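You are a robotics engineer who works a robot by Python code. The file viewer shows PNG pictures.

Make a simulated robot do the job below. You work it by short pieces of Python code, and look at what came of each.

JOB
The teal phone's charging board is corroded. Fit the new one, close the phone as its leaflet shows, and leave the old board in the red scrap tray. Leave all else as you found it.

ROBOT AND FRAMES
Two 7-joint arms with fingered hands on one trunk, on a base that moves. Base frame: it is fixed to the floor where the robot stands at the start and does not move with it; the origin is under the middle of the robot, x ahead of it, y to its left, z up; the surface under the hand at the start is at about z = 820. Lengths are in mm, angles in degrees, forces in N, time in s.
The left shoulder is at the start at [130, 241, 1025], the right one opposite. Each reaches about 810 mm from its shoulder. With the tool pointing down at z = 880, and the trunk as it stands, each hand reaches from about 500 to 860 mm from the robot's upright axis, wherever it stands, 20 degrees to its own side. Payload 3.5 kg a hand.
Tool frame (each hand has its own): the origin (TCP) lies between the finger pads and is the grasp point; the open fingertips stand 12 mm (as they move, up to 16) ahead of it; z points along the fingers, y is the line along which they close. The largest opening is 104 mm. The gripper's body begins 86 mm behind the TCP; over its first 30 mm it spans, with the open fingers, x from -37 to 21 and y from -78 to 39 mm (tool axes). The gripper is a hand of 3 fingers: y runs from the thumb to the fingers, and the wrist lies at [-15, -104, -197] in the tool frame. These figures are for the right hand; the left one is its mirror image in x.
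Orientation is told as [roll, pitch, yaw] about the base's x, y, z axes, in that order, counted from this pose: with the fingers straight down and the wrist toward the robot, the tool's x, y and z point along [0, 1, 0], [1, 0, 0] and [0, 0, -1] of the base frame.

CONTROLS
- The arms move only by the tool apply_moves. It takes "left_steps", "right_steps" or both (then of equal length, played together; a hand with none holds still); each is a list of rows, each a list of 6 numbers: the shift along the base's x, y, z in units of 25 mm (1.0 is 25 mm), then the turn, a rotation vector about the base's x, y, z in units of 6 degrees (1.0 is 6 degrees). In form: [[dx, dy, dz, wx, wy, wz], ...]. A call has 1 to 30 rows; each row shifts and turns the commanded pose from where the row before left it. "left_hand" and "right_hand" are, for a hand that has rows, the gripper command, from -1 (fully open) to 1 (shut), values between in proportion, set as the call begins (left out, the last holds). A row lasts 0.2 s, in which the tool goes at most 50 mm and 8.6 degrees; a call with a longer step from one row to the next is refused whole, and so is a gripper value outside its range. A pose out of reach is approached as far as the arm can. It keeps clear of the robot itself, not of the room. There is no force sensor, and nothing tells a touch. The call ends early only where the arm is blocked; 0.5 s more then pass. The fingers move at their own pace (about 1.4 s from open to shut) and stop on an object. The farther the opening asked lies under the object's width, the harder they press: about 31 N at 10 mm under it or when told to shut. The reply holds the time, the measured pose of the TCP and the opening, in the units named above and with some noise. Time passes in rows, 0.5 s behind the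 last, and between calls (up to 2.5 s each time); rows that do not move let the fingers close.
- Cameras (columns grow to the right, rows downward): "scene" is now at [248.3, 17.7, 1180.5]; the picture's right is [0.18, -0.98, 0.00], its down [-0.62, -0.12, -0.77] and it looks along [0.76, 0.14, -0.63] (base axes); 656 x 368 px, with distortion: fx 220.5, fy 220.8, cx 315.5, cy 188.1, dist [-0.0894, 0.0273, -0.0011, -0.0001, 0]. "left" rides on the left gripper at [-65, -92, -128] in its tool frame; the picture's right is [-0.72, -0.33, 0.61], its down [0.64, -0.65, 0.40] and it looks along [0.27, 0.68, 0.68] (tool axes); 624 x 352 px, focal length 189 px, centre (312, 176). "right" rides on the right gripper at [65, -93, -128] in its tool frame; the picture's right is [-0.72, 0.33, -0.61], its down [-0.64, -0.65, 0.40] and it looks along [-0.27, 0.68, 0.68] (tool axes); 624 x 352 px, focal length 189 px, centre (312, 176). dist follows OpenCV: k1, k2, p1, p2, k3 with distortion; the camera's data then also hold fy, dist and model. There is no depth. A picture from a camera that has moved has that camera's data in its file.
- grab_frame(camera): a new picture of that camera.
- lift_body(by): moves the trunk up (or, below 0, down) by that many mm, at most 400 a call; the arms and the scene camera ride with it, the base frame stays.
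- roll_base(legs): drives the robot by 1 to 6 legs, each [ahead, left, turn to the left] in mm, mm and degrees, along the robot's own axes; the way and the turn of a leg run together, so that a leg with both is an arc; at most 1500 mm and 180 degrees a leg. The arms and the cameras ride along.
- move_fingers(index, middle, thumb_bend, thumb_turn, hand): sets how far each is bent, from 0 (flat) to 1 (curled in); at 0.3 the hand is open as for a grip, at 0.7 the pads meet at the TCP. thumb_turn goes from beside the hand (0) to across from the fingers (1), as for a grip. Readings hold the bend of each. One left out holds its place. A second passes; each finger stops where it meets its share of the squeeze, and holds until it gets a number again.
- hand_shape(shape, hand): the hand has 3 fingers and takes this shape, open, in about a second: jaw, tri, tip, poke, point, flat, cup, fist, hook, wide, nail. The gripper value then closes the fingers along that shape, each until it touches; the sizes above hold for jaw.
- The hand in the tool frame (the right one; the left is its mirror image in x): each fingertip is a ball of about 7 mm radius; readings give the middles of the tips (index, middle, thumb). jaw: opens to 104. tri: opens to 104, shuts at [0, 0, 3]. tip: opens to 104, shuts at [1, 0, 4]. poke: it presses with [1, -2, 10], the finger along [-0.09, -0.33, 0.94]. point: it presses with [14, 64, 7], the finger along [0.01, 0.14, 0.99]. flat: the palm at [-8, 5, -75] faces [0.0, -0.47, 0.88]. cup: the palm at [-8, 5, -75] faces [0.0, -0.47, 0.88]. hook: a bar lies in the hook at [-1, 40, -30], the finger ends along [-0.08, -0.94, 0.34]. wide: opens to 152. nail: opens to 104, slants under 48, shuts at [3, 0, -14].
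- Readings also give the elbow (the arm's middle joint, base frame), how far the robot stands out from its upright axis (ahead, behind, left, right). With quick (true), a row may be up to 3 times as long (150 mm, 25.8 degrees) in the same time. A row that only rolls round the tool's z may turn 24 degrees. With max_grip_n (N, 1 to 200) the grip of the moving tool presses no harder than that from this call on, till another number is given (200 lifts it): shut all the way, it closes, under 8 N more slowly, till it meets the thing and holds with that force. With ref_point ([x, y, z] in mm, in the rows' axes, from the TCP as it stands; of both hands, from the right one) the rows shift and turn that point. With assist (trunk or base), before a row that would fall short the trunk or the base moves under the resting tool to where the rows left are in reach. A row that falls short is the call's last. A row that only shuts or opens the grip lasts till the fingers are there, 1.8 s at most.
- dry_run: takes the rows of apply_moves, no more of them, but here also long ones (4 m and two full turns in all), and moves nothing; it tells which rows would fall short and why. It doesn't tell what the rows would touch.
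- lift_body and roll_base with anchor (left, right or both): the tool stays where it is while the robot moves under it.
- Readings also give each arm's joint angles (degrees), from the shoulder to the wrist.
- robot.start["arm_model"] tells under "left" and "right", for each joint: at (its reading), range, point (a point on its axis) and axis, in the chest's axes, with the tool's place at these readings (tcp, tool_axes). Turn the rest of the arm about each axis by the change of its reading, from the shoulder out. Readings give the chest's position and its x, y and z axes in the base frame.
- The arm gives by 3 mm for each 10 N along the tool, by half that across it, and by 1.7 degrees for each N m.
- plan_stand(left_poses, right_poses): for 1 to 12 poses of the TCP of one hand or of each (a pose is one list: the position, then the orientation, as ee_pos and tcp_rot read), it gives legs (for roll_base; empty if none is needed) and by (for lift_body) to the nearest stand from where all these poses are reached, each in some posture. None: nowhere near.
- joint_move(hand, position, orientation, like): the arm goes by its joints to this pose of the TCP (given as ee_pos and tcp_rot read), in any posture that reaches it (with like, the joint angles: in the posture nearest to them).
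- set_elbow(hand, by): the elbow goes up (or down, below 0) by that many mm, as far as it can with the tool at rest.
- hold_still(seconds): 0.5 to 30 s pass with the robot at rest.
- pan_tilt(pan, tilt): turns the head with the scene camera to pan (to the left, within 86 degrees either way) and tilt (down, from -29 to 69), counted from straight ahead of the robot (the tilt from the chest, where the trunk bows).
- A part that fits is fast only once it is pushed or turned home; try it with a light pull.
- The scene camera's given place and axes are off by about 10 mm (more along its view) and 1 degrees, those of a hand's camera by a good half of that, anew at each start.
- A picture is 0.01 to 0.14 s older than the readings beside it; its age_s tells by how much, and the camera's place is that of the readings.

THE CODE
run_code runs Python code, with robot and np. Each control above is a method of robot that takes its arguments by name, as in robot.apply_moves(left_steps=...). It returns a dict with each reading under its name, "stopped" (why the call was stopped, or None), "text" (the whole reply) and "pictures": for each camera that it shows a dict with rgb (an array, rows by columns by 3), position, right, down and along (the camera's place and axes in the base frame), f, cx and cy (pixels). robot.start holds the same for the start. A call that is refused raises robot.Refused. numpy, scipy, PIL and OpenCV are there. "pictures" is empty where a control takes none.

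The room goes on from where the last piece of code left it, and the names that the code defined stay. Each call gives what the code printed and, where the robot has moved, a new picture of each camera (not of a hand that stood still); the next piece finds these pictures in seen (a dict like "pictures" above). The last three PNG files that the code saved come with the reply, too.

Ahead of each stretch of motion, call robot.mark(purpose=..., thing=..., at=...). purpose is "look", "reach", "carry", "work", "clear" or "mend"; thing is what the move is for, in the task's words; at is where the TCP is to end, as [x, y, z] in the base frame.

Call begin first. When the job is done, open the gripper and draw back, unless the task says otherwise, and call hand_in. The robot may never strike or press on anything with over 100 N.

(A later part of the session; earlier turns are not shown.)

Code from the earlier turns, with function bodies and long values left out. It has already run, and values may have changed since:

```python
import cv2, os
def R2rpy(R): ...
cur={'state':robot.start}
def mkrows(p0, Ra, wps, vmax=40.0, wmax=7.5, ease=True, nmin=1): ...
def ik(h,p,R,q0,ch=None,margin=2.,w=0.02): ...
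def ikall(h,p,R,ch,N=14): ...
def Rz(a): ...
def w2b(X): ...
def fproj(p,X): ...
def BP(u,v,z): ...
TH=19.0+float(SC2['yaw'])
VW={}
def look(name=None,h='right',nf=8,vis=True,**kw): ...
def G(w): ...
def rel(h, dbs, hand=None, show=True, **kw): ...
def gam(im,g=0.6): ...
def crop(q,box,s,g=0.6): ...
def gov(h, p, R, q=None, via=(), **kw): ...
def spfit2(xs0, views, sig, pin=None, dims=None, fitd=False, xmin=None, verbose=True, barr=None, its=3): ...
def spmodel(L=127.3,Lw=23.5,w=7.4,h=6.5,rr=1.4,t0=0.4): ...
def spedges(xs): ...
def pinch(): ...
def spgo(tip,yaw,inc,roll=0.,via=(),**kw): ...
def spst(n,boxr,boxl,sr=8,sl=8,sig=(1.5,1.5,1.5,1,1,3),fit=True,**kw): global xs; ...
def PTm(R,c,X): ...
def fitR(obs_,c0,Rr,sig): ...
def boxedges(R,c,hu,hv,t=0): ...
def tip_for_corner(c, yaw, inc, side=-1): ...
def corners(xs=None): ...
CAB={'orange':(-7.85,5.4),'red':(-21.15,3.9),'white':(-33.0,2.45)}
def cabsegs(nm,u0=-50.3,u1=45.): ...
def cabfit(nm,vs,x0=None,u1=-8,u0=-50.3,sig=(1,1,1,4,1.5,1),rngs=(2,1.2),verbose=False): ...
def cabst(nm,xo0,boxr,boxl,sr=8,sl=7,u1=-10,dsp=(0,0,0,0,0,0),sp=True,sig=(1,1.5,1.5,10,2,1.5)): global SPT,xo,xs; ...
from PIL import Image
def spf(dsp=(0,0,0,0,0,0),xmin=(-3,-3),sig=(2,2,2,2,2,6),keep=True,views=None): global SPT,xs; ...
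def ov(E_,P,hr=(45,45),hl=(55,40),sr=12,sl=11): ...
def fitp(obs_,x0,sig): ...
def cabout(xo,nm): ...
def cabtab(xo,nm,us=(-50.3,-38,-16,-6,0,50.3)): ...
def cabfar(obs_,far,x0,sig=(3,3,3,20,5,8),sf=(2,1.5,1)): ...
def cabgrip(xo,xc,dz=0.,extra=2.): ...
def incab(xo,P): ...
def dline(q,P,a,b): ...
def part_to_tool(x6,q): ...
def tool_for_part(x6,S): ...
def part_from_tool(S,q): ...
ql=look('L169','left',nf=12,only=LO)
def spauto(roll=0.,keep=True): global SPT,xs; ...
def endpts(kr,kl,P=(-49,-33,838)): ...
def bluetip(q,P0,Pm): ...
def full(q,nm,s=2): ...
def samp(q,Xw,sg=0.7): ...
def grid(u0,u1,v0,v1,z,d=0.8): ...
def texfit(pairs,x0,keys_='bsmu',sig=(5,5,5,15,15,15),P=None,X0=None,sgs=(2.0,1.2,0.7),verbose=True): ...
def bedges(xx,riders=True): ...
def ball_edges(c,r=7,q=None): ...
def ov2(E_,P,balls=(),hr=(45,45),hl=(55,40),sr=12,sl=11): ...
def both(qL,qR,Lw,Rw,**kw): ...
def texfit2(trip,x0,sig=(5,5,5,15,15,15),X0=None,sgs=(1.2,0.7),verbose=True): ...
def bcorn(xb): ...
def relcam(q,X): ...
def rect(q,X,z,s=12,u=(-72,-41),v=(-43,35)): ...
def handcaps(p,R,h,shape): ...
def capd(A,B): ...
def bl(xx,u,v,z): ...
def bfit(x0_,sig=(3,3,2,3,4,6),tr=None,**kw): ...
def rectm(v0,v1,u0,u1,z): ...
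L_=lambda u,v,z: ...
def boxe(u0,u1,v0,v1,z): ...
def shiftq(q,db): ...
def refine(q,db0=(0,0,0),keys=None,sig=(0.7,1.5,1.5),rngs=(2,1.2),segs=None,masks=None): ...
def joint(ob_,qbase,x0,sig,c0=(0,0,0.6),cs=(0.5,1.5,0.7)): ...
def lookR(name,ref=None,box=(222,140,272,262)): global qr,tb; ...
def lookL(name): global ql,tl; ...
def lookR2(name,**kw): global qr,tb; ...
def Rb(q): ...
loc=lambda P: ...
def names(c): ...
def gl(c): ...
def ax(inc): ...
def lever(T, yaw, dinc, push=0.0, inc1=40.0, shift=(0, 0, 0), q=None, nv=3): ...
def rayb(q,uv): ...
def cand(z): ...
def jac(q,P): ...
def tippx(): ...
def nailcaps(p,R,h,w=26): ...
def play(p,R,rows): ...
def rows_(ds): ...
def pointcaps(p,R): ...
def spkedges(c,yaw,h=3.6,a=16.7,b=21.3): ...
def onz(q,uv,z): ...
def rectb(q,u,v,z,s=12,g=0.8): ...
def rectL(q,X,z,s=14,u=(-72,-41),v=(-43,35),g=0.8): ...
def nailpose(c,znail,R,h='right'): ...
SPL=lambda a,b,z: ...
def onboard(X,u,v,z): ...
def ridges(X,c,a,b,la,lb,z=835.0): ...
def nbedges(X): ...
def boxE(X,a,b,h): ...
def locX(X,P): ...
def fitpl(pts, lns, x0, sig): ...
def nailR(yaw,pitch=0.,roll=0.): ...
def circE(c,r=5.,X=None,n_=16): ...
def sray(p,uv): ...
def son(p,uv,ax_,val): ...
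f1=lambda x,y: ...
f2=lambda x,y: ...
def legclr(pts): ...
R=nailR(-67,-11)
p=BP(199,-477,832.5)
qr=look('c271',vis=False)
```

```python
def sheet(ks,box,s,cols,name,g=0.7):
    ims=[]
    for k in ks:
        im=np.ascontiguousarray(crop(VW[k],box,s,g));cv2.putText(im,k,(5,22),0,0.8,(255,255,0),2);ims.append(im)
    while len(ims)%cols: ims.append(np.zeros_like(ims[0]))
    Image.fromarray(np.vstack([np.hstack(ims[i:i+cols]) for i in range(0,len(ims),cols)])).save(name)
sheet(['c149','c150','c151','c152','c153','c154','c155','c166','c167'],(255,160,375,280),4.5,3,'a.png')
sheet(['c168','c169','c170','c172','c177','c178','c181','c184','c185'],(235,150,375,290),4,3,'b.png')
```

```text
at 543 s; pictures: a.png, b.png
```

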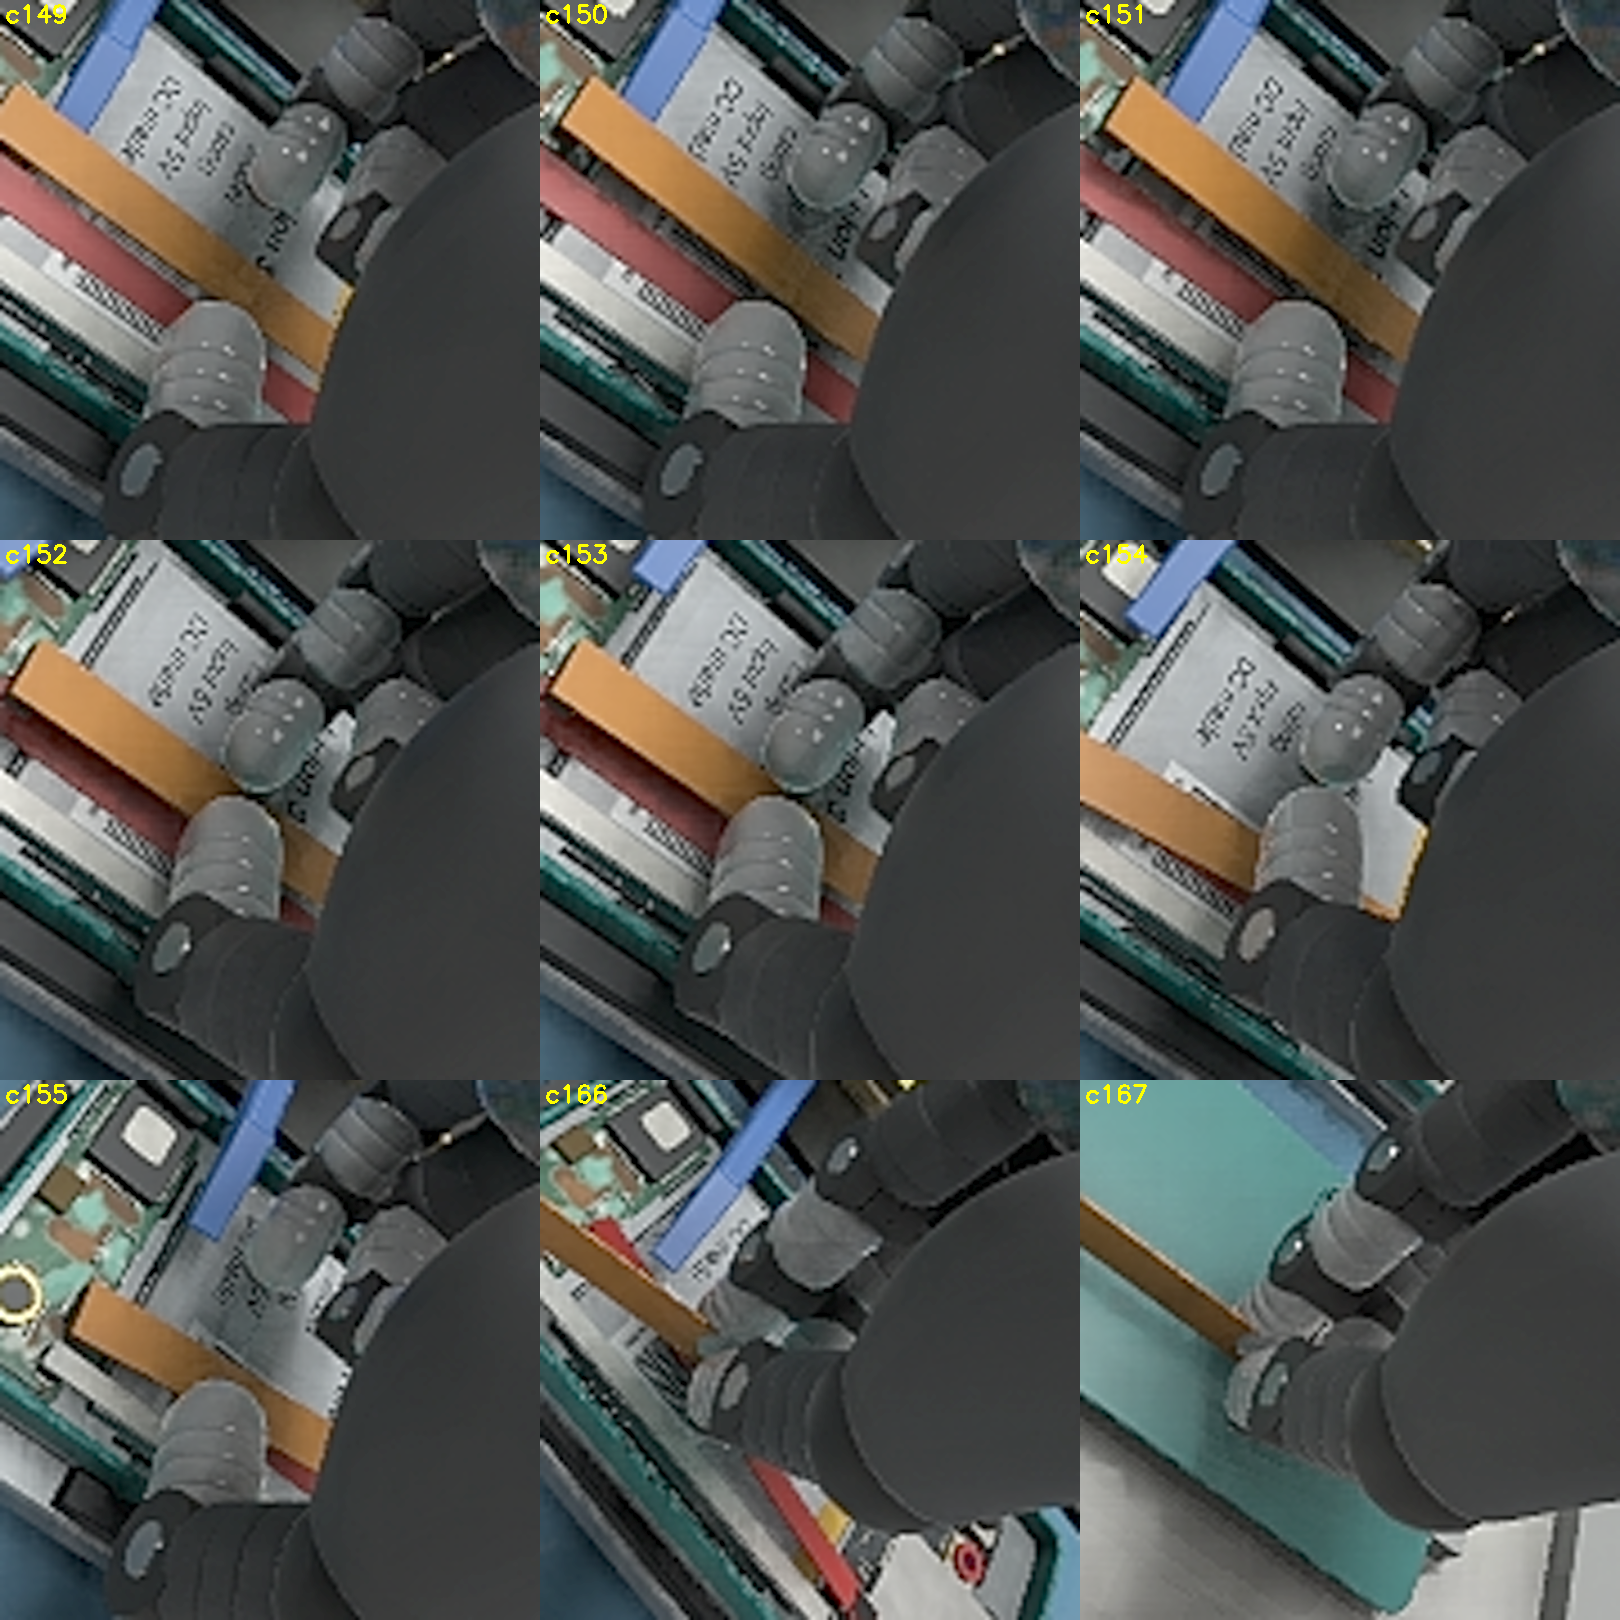

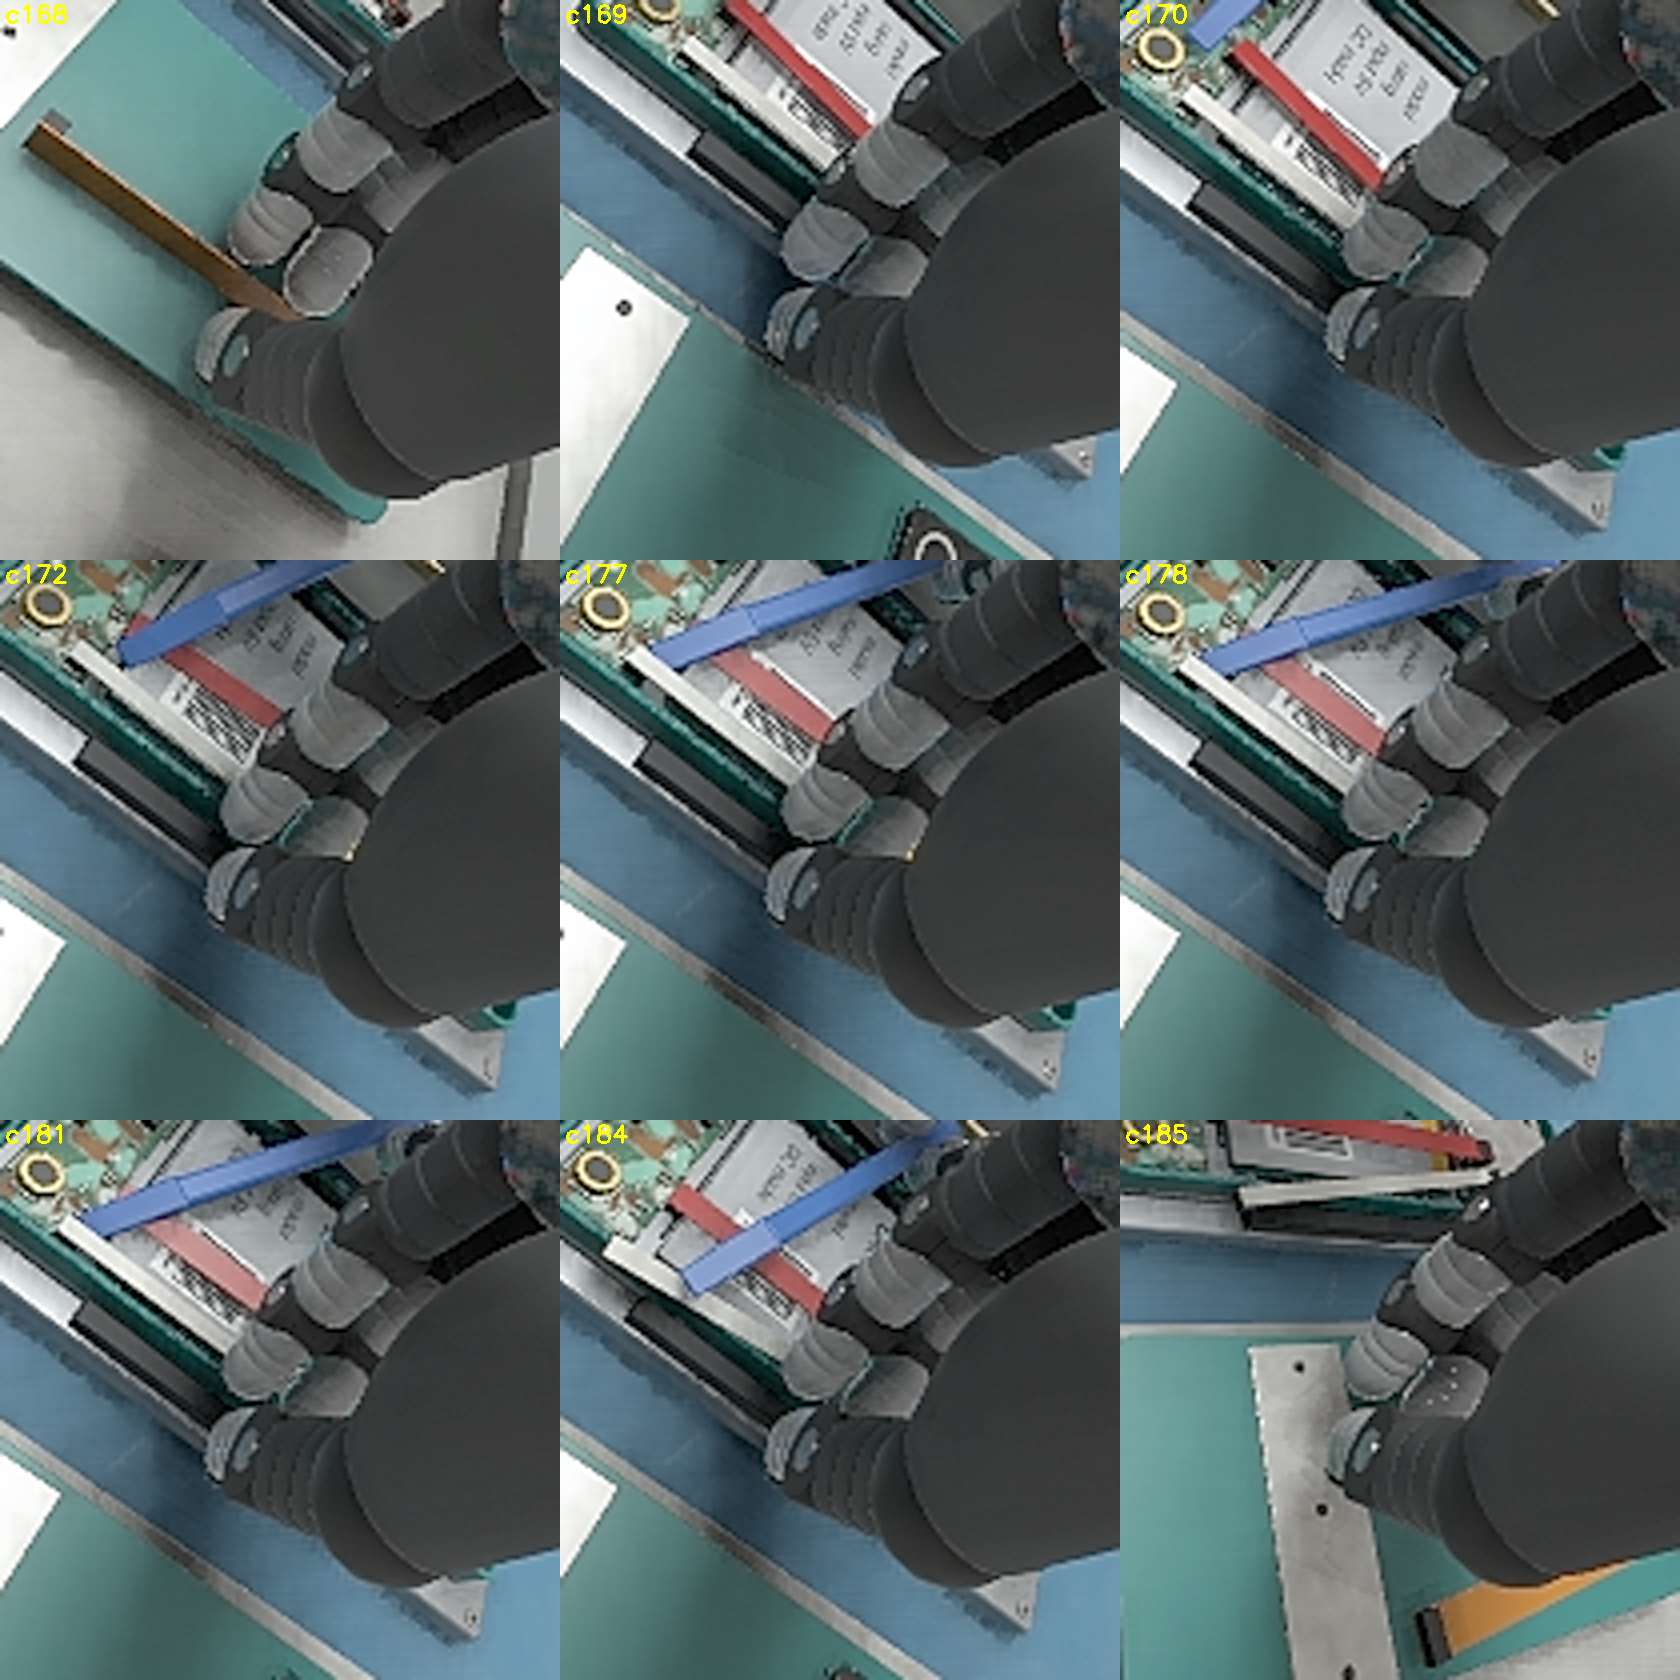

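```python
Image.fromarray(crop(VW['c265'],(285,0,465,145),8,0.55)).save('a.png')
Image.fromarray(crop(VW['c268'],(260,0,440,125),8,0.55)).save('b.png')
Image.fromarray(crop(VW['c271'],(270,130,400,300),8,0.55)).save('c.png')
for k,q in VW.items():
    if k[0] in 'c' and k[1:].isdigit() and int(k[1:])>200:
        s=q['state'];print(k,w2b(s['left_ee_pos']).round(0),s['left_shape'],s['left_width'],round(s['left_tcp_rot'][2]-TH),'R',w2b(q['tcp']).round(0),round(s['right_tcp_rot'][2]-TH),s['right_shape'],s['right_width'])
```

```text
c201 [ 62. -38. 931.] jaw 0.0 -107 R [-20. -11. 849.] 64 poke 0.2
c202 [ 63. -38. 931.] jaw 0.0 -107 R [-13. -17. 854.] 64 poke 0.2
c203 [ 43. -55. 919.] jaw 0.0 -118 R [-18. -15. 848.] 64 poke 0.2
c204 [ 40. -51. 919.] jaw 0.0 -118 R [-18. -15. 848.] 64 poke 0.2
c205 [ 54. -58. 898.] jaw 0.0 -116 R [-17. -14. 849.] 64 poke 0.2
c206 [ 26. -48. 921.] jaw 0.0 -119 R [-18. -13. 849.] 64 poke 0.2
c207 [ 54. -60. 915.] jaw 0.2 -118 R [-18. -14. 849.] 64 poke 0.2
c208 [ 64. -18. 923.] jaw 0.2 -118 R [-18. -14. 849.] 64 poke 0.2
c209 [ 55. -14. 927.] jaw 0.3 -119 R [-18. -14. 849.] 64 poke 0.2
c210 [ 55. -12. 927.] jaw 0.9 -119 R [-18. -14. 850.] 64 poke 0.2
c211 [ 75. -22. 904.] jaw 0.7 -117 R [-18. -14. 850.] 64 poke 0.2
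c212 [ 54. -13. 921.] jaw 0.0 -119 R [-18. -14. 849.] 64 poke 0.2
c213 [ 52. -13. 916.] jaw 0.0 -119 R [-28.  18. 854.] 64 poke 0.2
c214 [ 53. -16. 930.] jaw 0.0 -119 R [-36.  15. 855.] 60 poke 0.2
c215 [ 51. -20. 925.] jaw 0.0 -130 R [-32.  11. 847.] 60 poke 0.2
c216 [ 40. -16. 924.] jaw 0.0 -130 R [-34.  11. 845.] 61 poke 0.2
c217 [ 40. -16. 924.] jaw 0.0 -130 R [-34.  11. 845.] 61 poke 0.2
c218 [ 60. -26. 904.] jaw 0.0 -128 R [-34.  11. 845.] 61 poke 0.2
c219 [ 37. -11. 922.] jaw 0.0 -131 R [-34.  11. 846.] 61 poke 0.2
c220 [ 48.  -4. 927.] jaw 0.0 -121 R [-32.   9. 846.] 61 poke 0.2
c221 [ 48.  -8. 929.] jaw 1.0 -117 R [-31.   8. 847.] 60 poke 0.2
c222 [ 55. -14. 926.] jaw 0.1 -106 R [-32.   8. 846.] 60 poke 0.2
c223 [ 55.  -5. 926.] jaw 0.5 -123 R [-32.   8. 845.] 60 poke 0.2
c224 [ 56.  -5. 926.] fingers 0.8 -123 R [-31.   4. 848.] 60 poke 0.2
c225 [-11.   3. 882.] nail 92.2 -48 R [-85. -77. 879.] 41 point 0.2
c226 [-11.   6. 837.] nail 24.2 -50 R [-73. -69. 837.] 41 point 0.2
c227 [-12.   5. 831.] nail 24.1 -50 R [-69. -65. 830.] 41 point 0.2
c228 [-11.   6. 832.] nail 16.3 -50 R [-70. -66. 829.] 41 point 95.9
c229 [-11.   5. 832.] nail 15.0 -50 R [-71. -66. 829.] 41 point 0.2
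c230 [-10.   3. 841.] nail 14.5 -50 R [-71. -66. 829.] 41 point 96.1
c231 [  12. -124.  832.] nail 14.6 -25 R [  -5. -296.  875.] 15 point 96.1
c232 [ -5.  60. 901.] nail 25.5 -70 R [  -6. -296.  876.] 15 nail 96.9
c233 [ -6.  60. 901.] nail 25.5 -70 R [   9. -128.  836.] -23 nail 23.3
c234 [ -5.  60. 901.] nail 25.5 -70 R [  10. -128.  829.] -23 nail 24.0
c235 [ -7.  60. 902.] nail 25.5 -70 R [  10. -128.  830.] -23 nail 11.9
c236 [ -7.  61. 902.] nail 25.5 -70 R [   6. -250.  831.] 0 nail 11.9
c237 [ -7.  60. 902.] nail 25.5 -70 R [   5. -249.  829.] 0 nail 11.9
c238 [ -7.  61. 902.] nail 25.5 -70 R [   5. -250.  834.] 0 nail 18.9
c239 [ -7.  61. 902.] nail 25.5 -70 R [   4. -245.  834.] 0 nail 0.0
c240 [ -7.  61. 902.] nail 25.5 -70 R [   3. -244.  829.] 0 nail 0.0
c241 [ -7.  61. 902.] nail 25.5 -70 R [   3. -244.  829.] 0 nail 0.0
c242 [ -7.  61. 902.] nail 25.5 -70 R [   2. -254.  833.] 0 nail 22.9
c243 [ -7.  61. 902.] nail 25.5 -70 R [   2. -253.  826.] 0 nail 22.9
c244 [ -7.  61. 902.] nail 25.5 -70 R [   2. -253.  828.] 0 nail 8.4
c245 [ -7.  61. 902.] nail 25.5 -70 R [   2. -252.  836.] 0 nail 0.1
c246 [ -7.  61. 902.] nail 25.5 -70 R [  -5. -254.  826.] 11 nail 21.1
c247 [ -7.  61. 902.] nail 25.5 -70 R [  -6. -254.  820.] 11 nail 21.1
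c248 [ -7.  61. 902.] nail 25.5 -70 R [  -5. -253.  822.] 11 nail 0.0
c249 [ -7.  61. 902.] nail 25.5 -70 R [  -6. -254.  819.] 11 nail 21.7
c250 [ -7.  61. 902.] nail 25.5 -70 R [  -7. -254.  818.] 11 nail 14.5
c251 [ -7.  60. 902.] nail 25.5 -70 R [  -7. -255.  830.] 11 nail 13.9
c252 [ -7.  60. 902.] nail 25.5 -70 R [ 16. -92. 833.] -5 nail 13.9
c253 [ -7.  61. 902.] nail 25.5 -70 R [ 12. -91. 847.] -5 nail 21.3
c254 [ -7.  61. 902.] nail 25.5 -70 R [-52. -24. 838.] -6 nail 14.1
c255 [ -7.  60. 902.] nail 25.5 -70 R [-50. -25. 833.] -6 nail 14.1
c256 [ -7.  61. 902.] nail 25.5 -70 R [-52. -25. 832.] -6 nail 3.5
c257 [ -7.  61. 902.] nail 25.5 -70 R [-51. -24. 841.] -6 nail 3.1
c258 [ -7.  61. 902.] nail 25.5 -70 R [   9. -132.  837.] 18 nail 3.2
c259 [ -7.  60. 902.] nail 25.5 -70 R [  12. -129.  831.] 18 nail 3.3
c260 [ -7.  61. 902.] nail 25.5 -70 R [  12. -128.  833.] 18 nail 12.8
c261 [ -7.  61. 902.] nail 25.5 -70 R [   9. -129.  837.] 18 nail 0.1
c262 [ -7.  61. 902.] nail 25.5 -70 R [   9. -129.  832.] 18 nail 0.1
c263 [ -7.  61. 902.] nail 25.5 -70 R [   9. -129.  832.] 18 nail 0.1
c264 [ -7.  60. 902.] nail 25.5 -70 R [-33.  -9. 837.] 30 nail 13.0
c265 [ -7.  60. 902.] nail 25.5 -70 R [-33.  -9. 837.] 30 nail 13.0
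c266 [ -5.  97. 913.] nail 25.5 -70 R [-34.  -6. 832.] 30 nail 13.1
c267 [ -5.  97. 913.] nail 25.5 -70 R [-32.  -7. 831.] 30 nail 5.5
c268 [ -5.  97. 913.] nail 25.5 -70 R [-33.  -7. 855.] 30 nail 4.1
c269 [ -6.  97. 914.] nail 25.5 -70 R [ 140. -403.  894.] -72 nail 3.8
c270 [ -5.  97. 913.] nail 25.5 -70 R [ 201. -475.  832.] -67 nail 3.4
c271 [ -5.  97. 913.] nail 25.5 -70 R [ 148. -403.  891.] -62 nail 13.5
at 543 s; pictures: a.png, b.png, c.png
```

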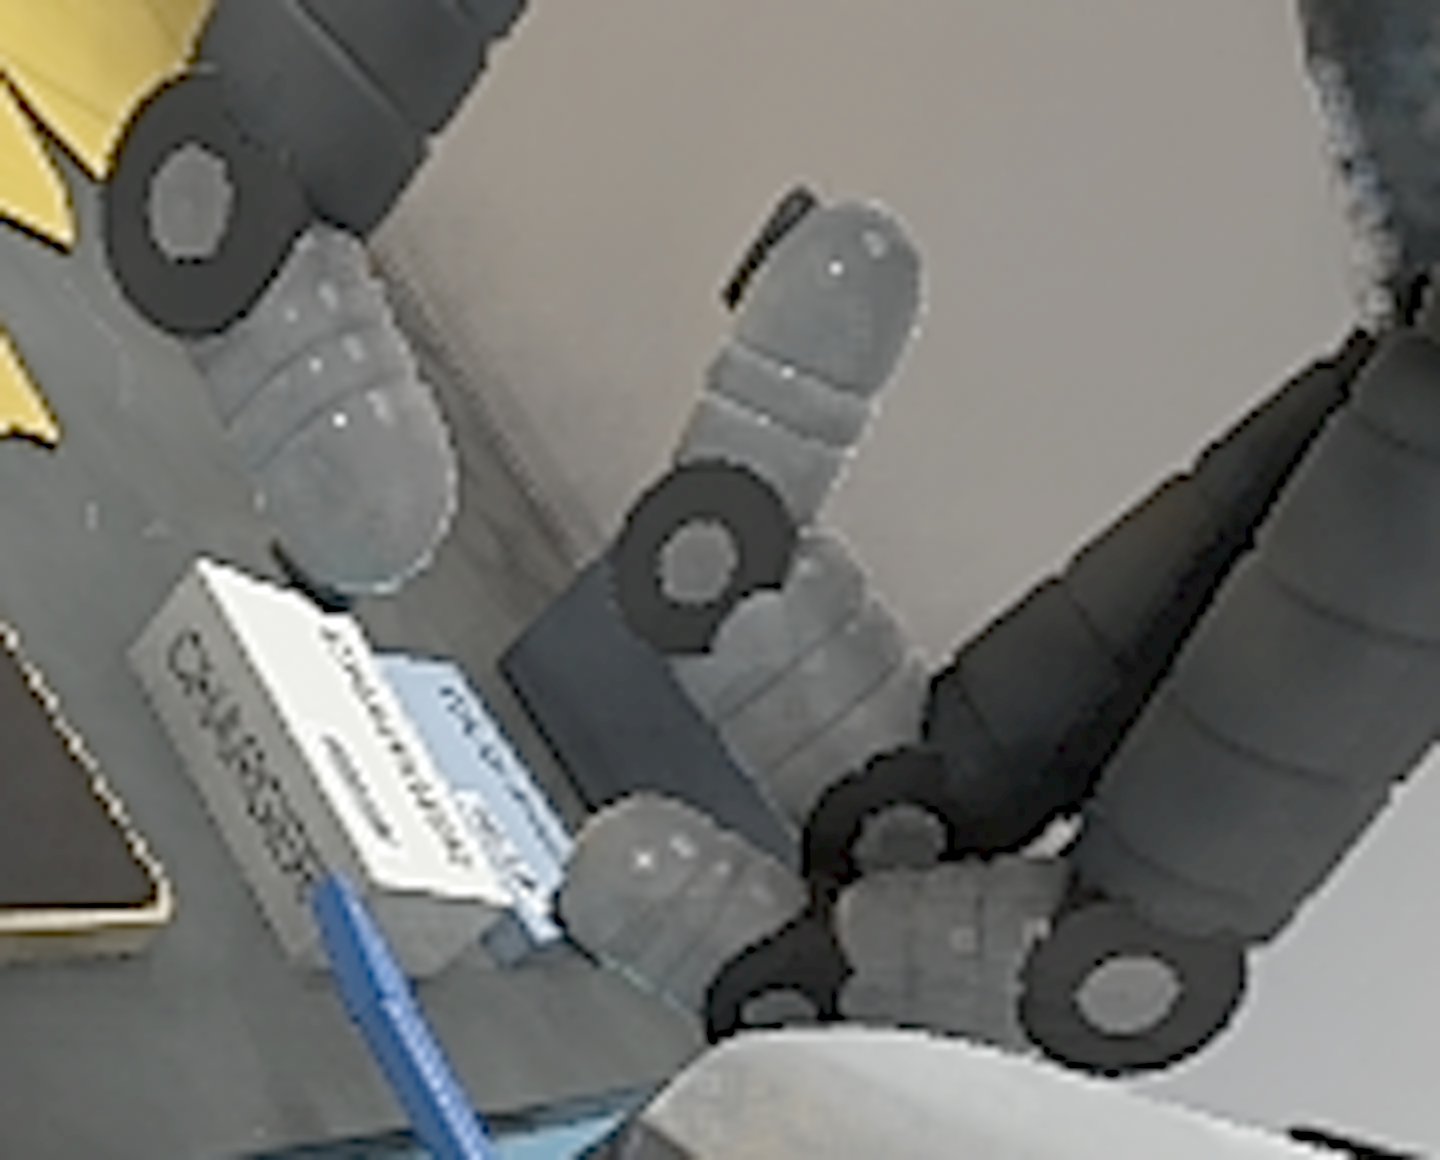

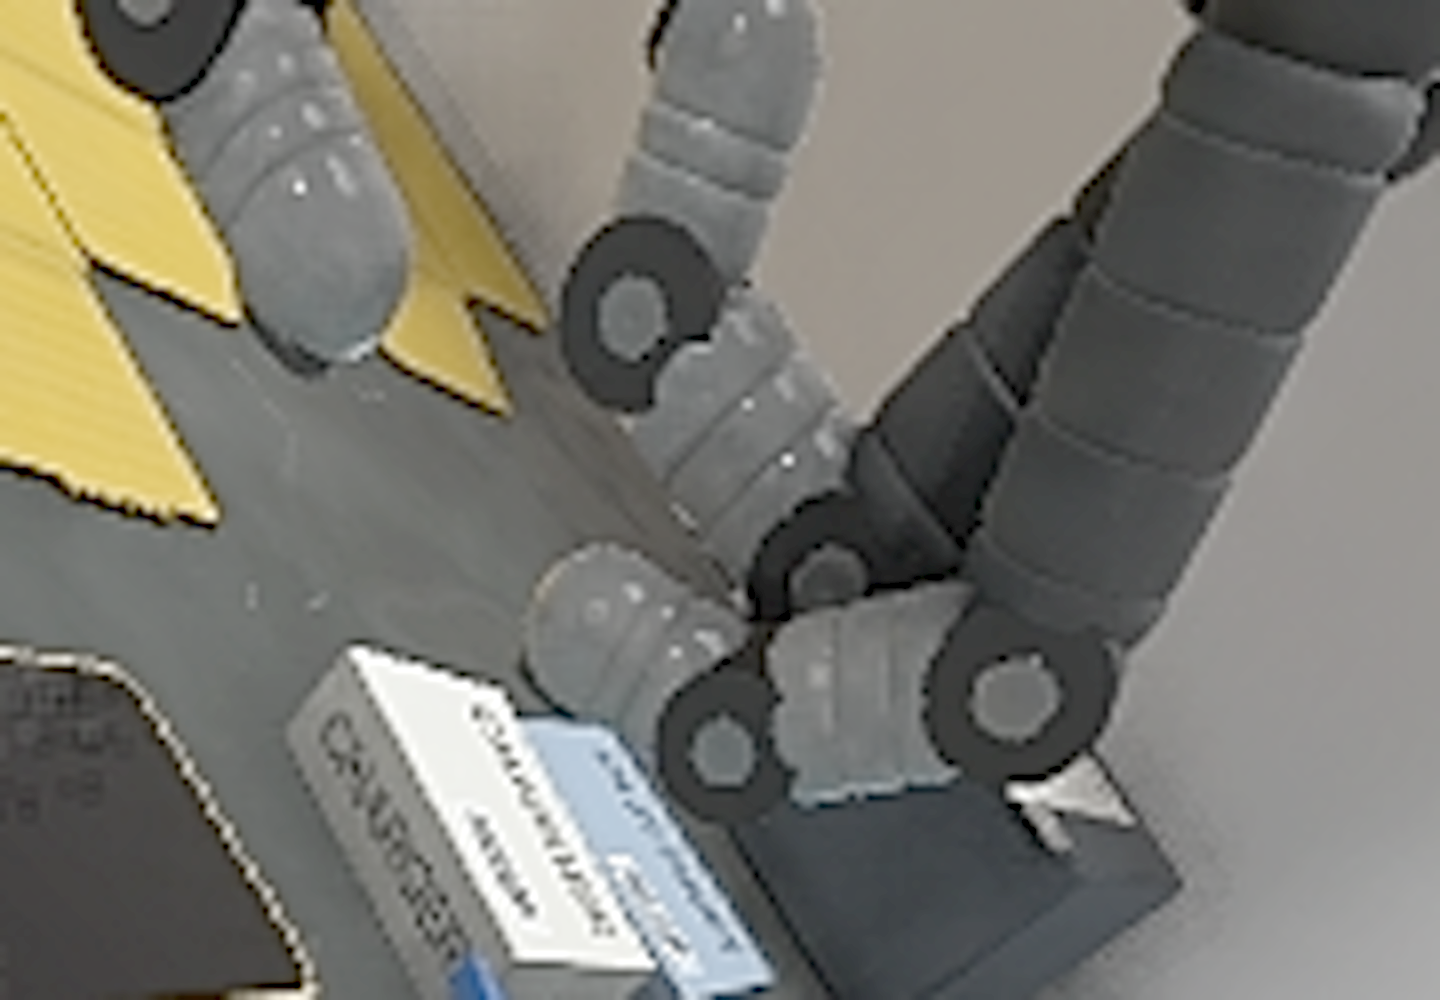

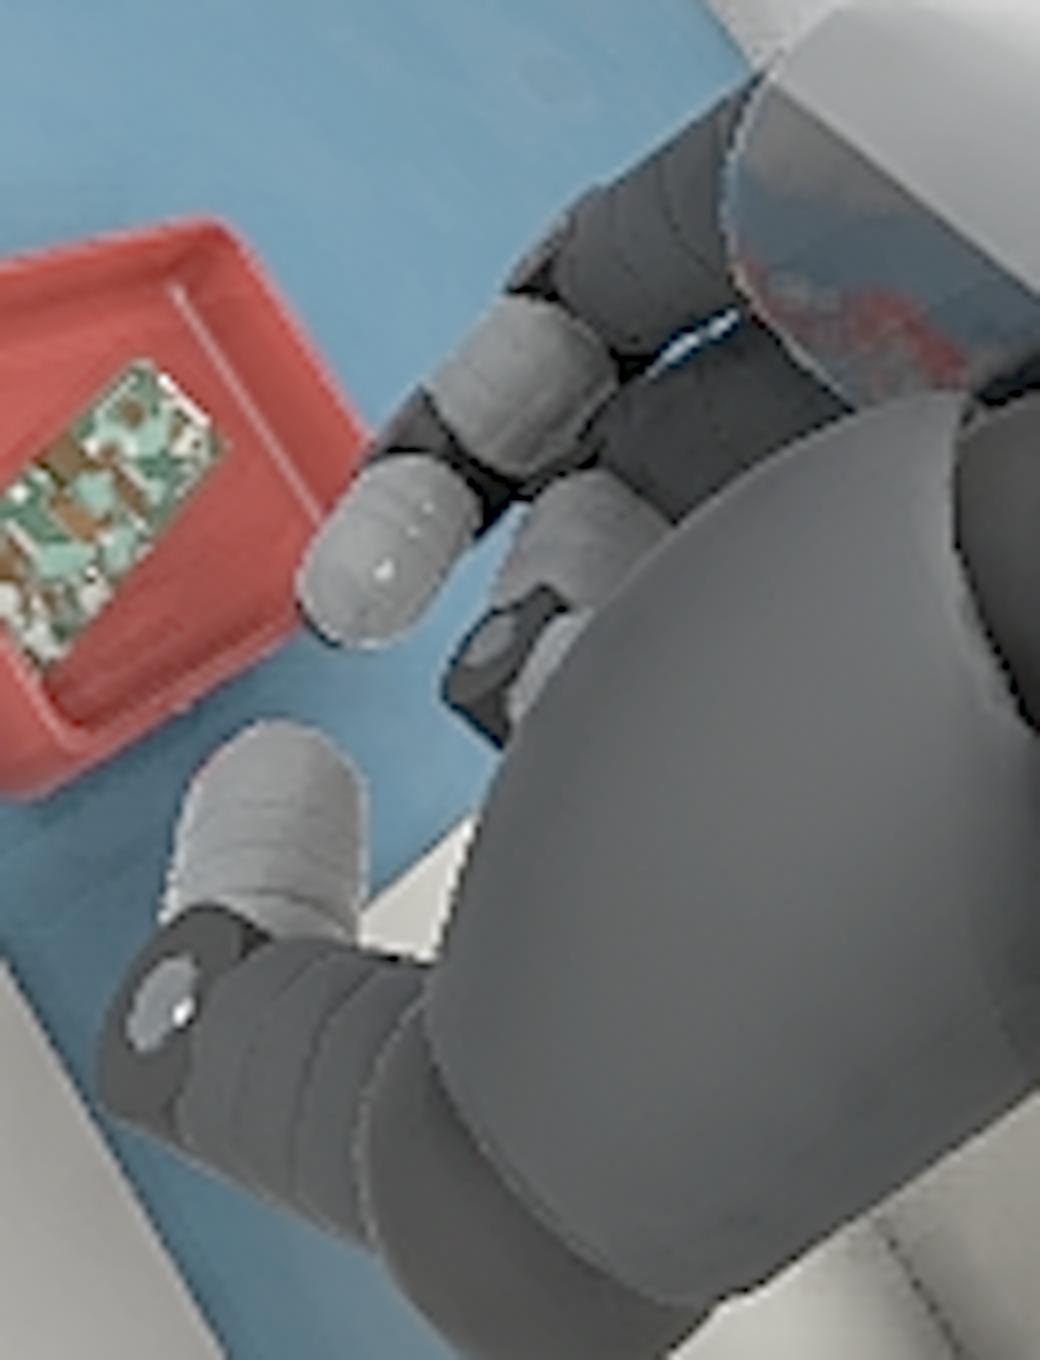

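```python
def recttool(q,qh,x,s=12,yr=(-65,65),zr=(-60,0),g=0.55):
    Z,Y=np.meshgrid(np.arange(zr[0],zr[1],1/s),np.arange(yr[0],yr[1],1/s),indexing='ij');P=np.stack([np.full(Y.size,x),Y.ravel(),Z.ravel()],1)@qh['Rt'].T+qh['tcp']
    uv=fproj(q,P).astype(np.float32);im=cv2.remap(np.asarray(q['rgb'],np.float32),uv[:,0].reshape(Y.shape),uv[:,1].reshape(Y.shape),cv2.INTER_LANCZOS4)
    im=np.ascontiguousarray(gam(np.clip(im,0,255).astype(np.uint8),g))
    for y in range(yr[0]//10*10+10,yr[1],10): cv2.line(im,(int((y-yr[0])*s),0),(int((y-yr[0])*s),im.shape[0]),(0,255,255),1);cv2.putText(im,str(y),(int((y-yr[0])*s)+2,14),0,0.5,(255,255,0),1)
    for z in range(zr[0]//10*10+10,zr[1],10): cv2.line(im,(0,int((z-zr[0])*s)),(im.shape[1],int((z-zr[0])*s)),(0,255,255),1);cv2.putText(im,str(z),(2,int((z-zr[0])*s)-2),0,0.5,(255,255,0),1)
    for t in qh['state'][qh['h']+'_fingertips']: cv2.circle(im,(int((t[1]-yr[0])*s),int((t[2]-zr[0])*s)),7*s,(255,0,255),1)
    print('cam in tool',(q['position']-qh['tcp'])@qh['Rt'],qh['state'][qh['h']+'_fingertips'])
    return im
Image.fromarray(np.vstack([recttool(VW['c265'],VW['L265'],-4,zr=(-50,0)),recttool(VW['c268'],VW['L268'],-4,zr=(-50,0))])).save('a.png')
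Image.fromarray(np.vstack([recttool(VW['c265'],VW['L265'],-11,zr=(-50,0)),recttool(VW['c268'],VW['L268'],-11,zr=(-50,0))])).save('b.png')
```

```text
cam in tool [-144.26   10.35  -55.  ] [[-2.8, 20.0, -14.2], [9.6, -3.6, -45.9], [-1.7, -19.8, -15.8]]
cam in tool [-156.78   42.03  -62.29] [[-2.8, 20.0, -14.2], [9.6, -3.6, -45.9], [-1.7, -19.8, -15.8]]
cam in tool [-144.26   10.35  -55.  ] [[-2.8, 20.0, -14.2], [9.6, -3.6, -45.9], [-1.7, -19.8, -15.8]]
cam in tool [-156.78   42.03  -62.29] [[-2.8, 20.0, -14.2], [9.6, -3.6, -45.9], [-1.7, -19.8, -15.8]]
at 543 s; pictures: a.png, b.png
```

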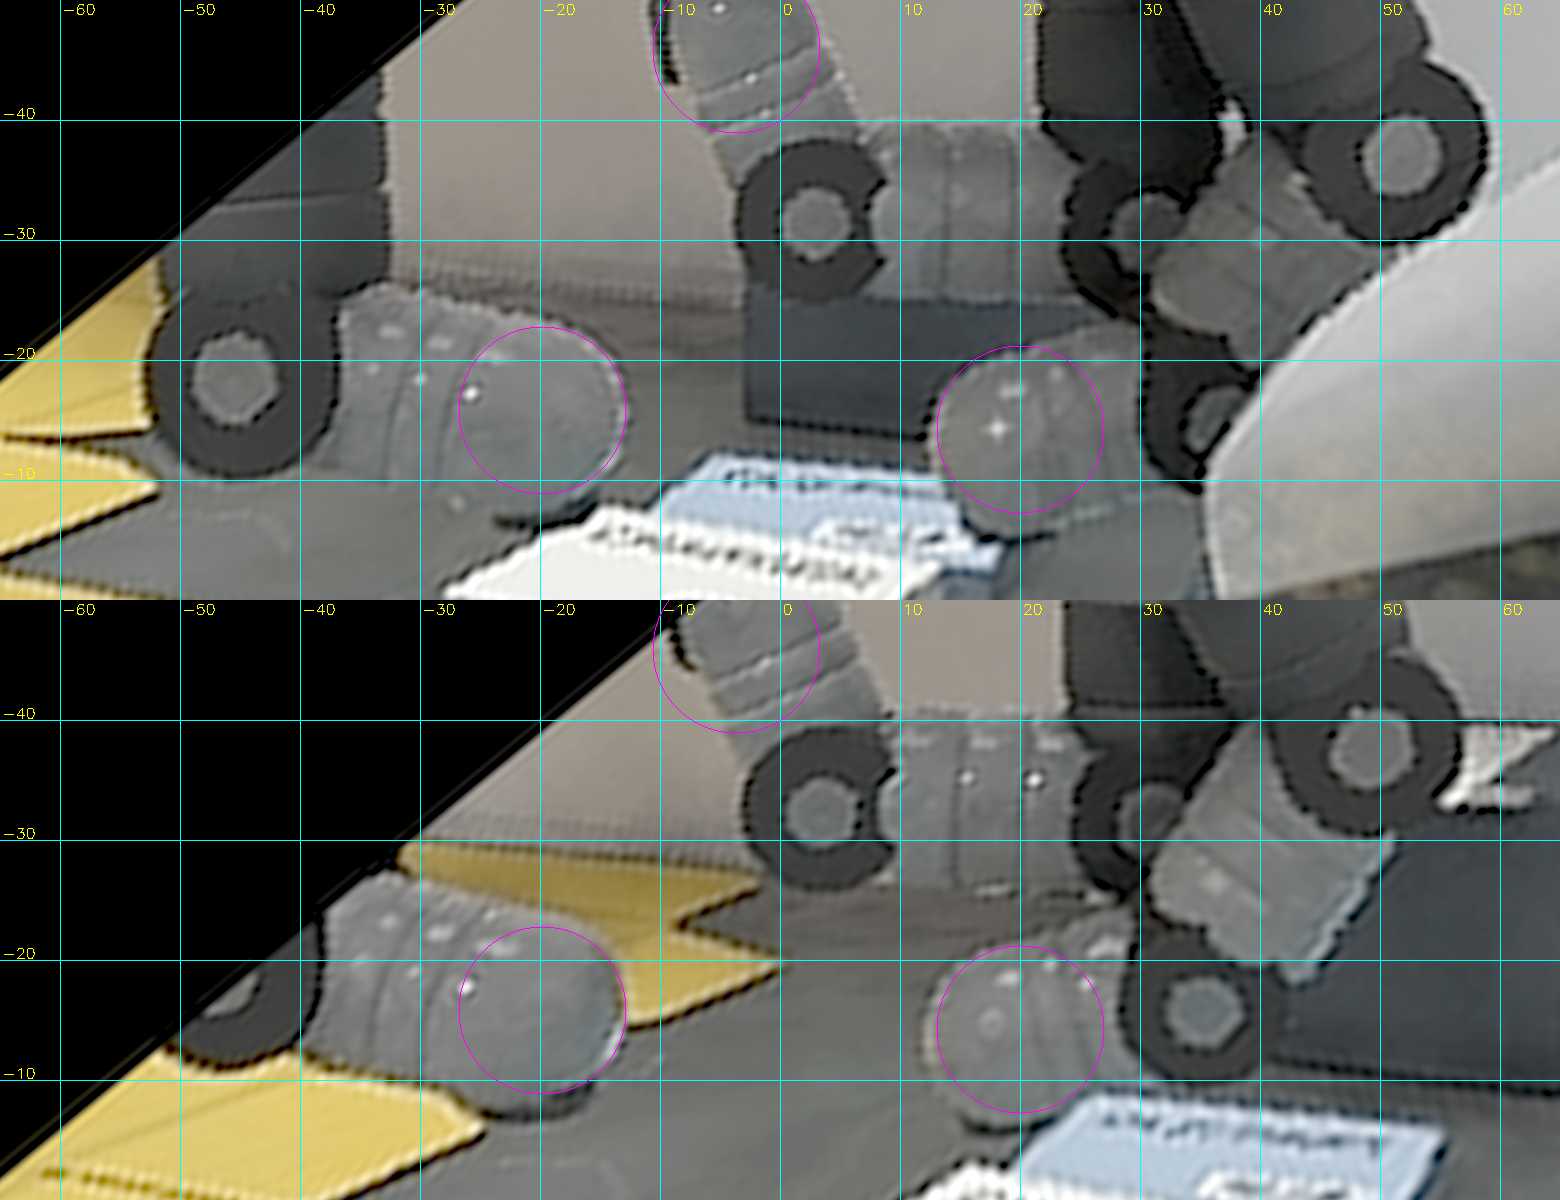

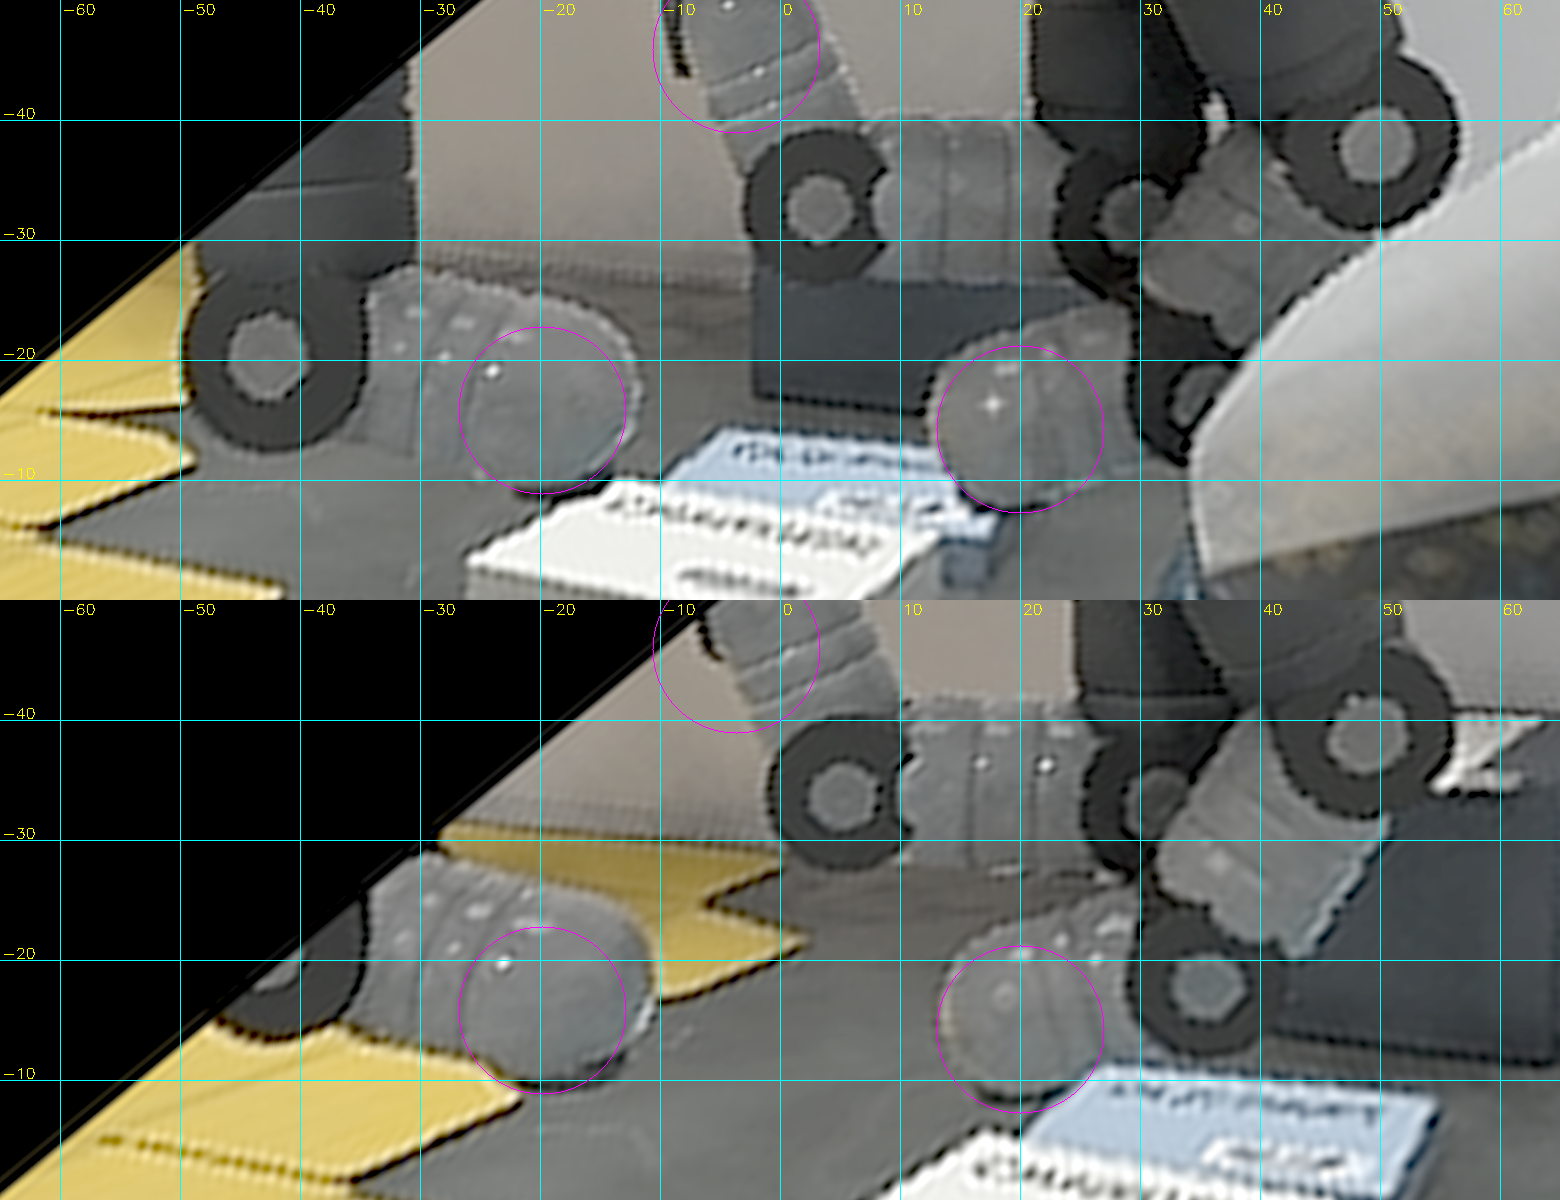

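```python
q0=np.array(cur['state']['right_joint angles'])
def track(h,p0,R0_,wps,q_,vmax=25,wmax=7):
    rows=mkrows(p0,R0_,wps,vmax,wmax);out=[]
    for p_,R_ in play(p0,R0_,rows):
        q_,er=ik(h,p_,R_,q_,margin=3);out.append((round(er,1),q_.round(0)))
    return rows,out,q_
rows,out,q1=track('right',qr['tcp'],qr['Rt'],[(BP(81,25,850),nailR(0))],q0);print(out[-1])
for pit in (0,-10,-20):
    rows,out,q2=track('right',BP(81,25,880),nailR(0),[(BP(0,-100,890),nailR(90)),(BP(-80,-225,840),nailR(178,pit))],q1)
    print(pit,[(o[0]) for o in out],out[-1][1])
for yaw in (150,165,180):
  for pit in (0,-10,-20):
    sols=ikall('right',BP(-80,-225,818),nailR(yaw,pit),None,N=10)
    print(yaw,pit,[s_.round(0).tolist() for s_ in sols[:3]])
```

```text
(np.float64(0.0), array([115.,  12., -95.,  88.,  61., -78.,  79.]))
0 [np.float64(0.0), np.float64(0.0), np.float64(0.0), np.float64(0.0), np.float64(0.0), np.float64(0.0), np.float64(0.0), np.float64(0.0), np.float64(0.0), np.float64(0.0), np.float64(0.0), np.float64(0.0), np.float64(0.0), np.float64(0.0), np.float64(0.0), np.float64(0.0), np.float64(0.0), np.float64(0.0), np.float64(0.0), np.float64(0.0), np.float64(0.0), np.float64(0.0), np.float64(0.0), np.float64(0.0), np.float64(0.0), np.float64(0.0), np.float64(0.0), np.float64(0.0)] [ 113.   42.  -96.   90.  123. -112. -127.]
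-10 [np.float64(0.0), np.float64(0.0), np.float64(0.0), np.float64(0.0), np.float64(0.0), np.float64(0.0), np.float64(0.0), np.float64(0.0), np.float64(0.0), np.float64(0.0), np.float64(0.0), np.float64(0.0), np.float64(0.0), np.float64(0.0), np.float64(0.0), np.float64(0.0), np.float64(0.0), np.float64(0.0), np.float64(0.0), np.float64(0.0), np.float64(0.0), np.float64(0.0), np.float64(0.0), np.float64(0.0), np.float64(0.0), np.float64(0.0), np.float64(0.0), np.float64(0.0)] [ 122.   34. -114.   80.  135. -112. -137.]
-20 [np.float64(0.0), np.float64(0.0), np.float64(0.0), np.float64(0.0), np.float64(0.0), np.float64(0.0), np.float64(0.0), np.float64(0.0), np.float64(0.0), np.float64(0.0), np.float64(0.0), np.float64(0.0), np.float64(0.0), np.float64(0.0), np.float64(0.0), np.float64(0.0), np.float64(0.0), np.float64(0.0), np.float64(0.0), np.float64(0.0), np.float64(0.0), np.float64(0.0), np.float64(0.0), np.float64(0.0), np.float64(0.0), np.float64(0.0), np.float64(0.0), np.float64(0.6)] [ 130.   20. -144.   69.  156. -112. -155.]
150 0 [[91.0, 47.0, -67.0, 91.0, -64.0, 111.0, 79.0], [95.0, 48.0, -73.0, 91.0, -62.0, 108.0, 78.0], [104.0, 49.0, -86.0, 91.0, 123.0, -103.0, -106.0]]
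150 -10 [[112.0, 45.0, -102.0, 81.0, -44.0, 103.0, 65.0], [97.0, 45.0, -79.0, 81.0, -54.0, 111.0, 72.0], [97.0, 45.0, -79.0, 81.0, 126.0, -111.0, -108.0]]
150 -20 [[107.0, 41.0, -100.0, 70.0, 141.0, -111.0, -118.0], [109.0, 41.0, -103.0, 70.0, -37.0, 110.0, 60.0], [107.0, 41.0, -100.0, 70.0, -39.0, 111.0, 62.0]]
165 0 [[118.0, 44.0, -107.0, 90.0, -52.0, 101.0, 58.0], [102.0, 45.0, -83.0, 90.0, 119.0, -111.0, -115.0], [112.0, 45.0, -98.0, 90.0, 125.0, -105.0, -119.0]]
165 -10 [[110.0, 40.0, -100.0, 79.0, -49.0, 111.0, 56.0], [110.0, 40.0, -100.0, 79.0, -49.0, 111.0, 56.0], [110.0, 40.0, -100.0, 79.0, -49.0, 111.0, 56.0]]
165 -20 [[121.0, 30.0, -128.0, 67.0, 150.0, -111.0, -139.0], [121.0, 30.0, -128.0, 67.0, -29.0, 111.0, 41.0], [121.0, 30.0, -128.0, 67.0, 150.0, -111.0, -139.0]]
180 0 [[111.0, 41.0, -97.0, 90.0, -60.0, 110.0, 51.0], [110.0, 41.0, -95.0, 90.0, 120.0, -111.0, -129.0], [111.0, 41.0, -96.0, 90.0, -60.0, 111.0, 51.0]]
180 -10 [[119.0, 34.0, -114.0, 79.0, 132.0, -111.0, -139.0], [119.0, 34.0, -114.0, 79.0, 132.0, -111.0, -139.0], [119.0, 34.0, -114.0, 79.0, -47.0, 111.0, 41.0]]
180 -20 [[127.0, 19.0, -143.0, 68.0, -27.0, 111.0, 24.0], [127.0, 19.0, -143.0, 68.0, -27.0, 111.0, 23.0], [127.0, 19.0, -143.0, 68.0, 153.0, -111.0, -156.0]]
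at 543 s; pictures: none, as the robot has not moved
```

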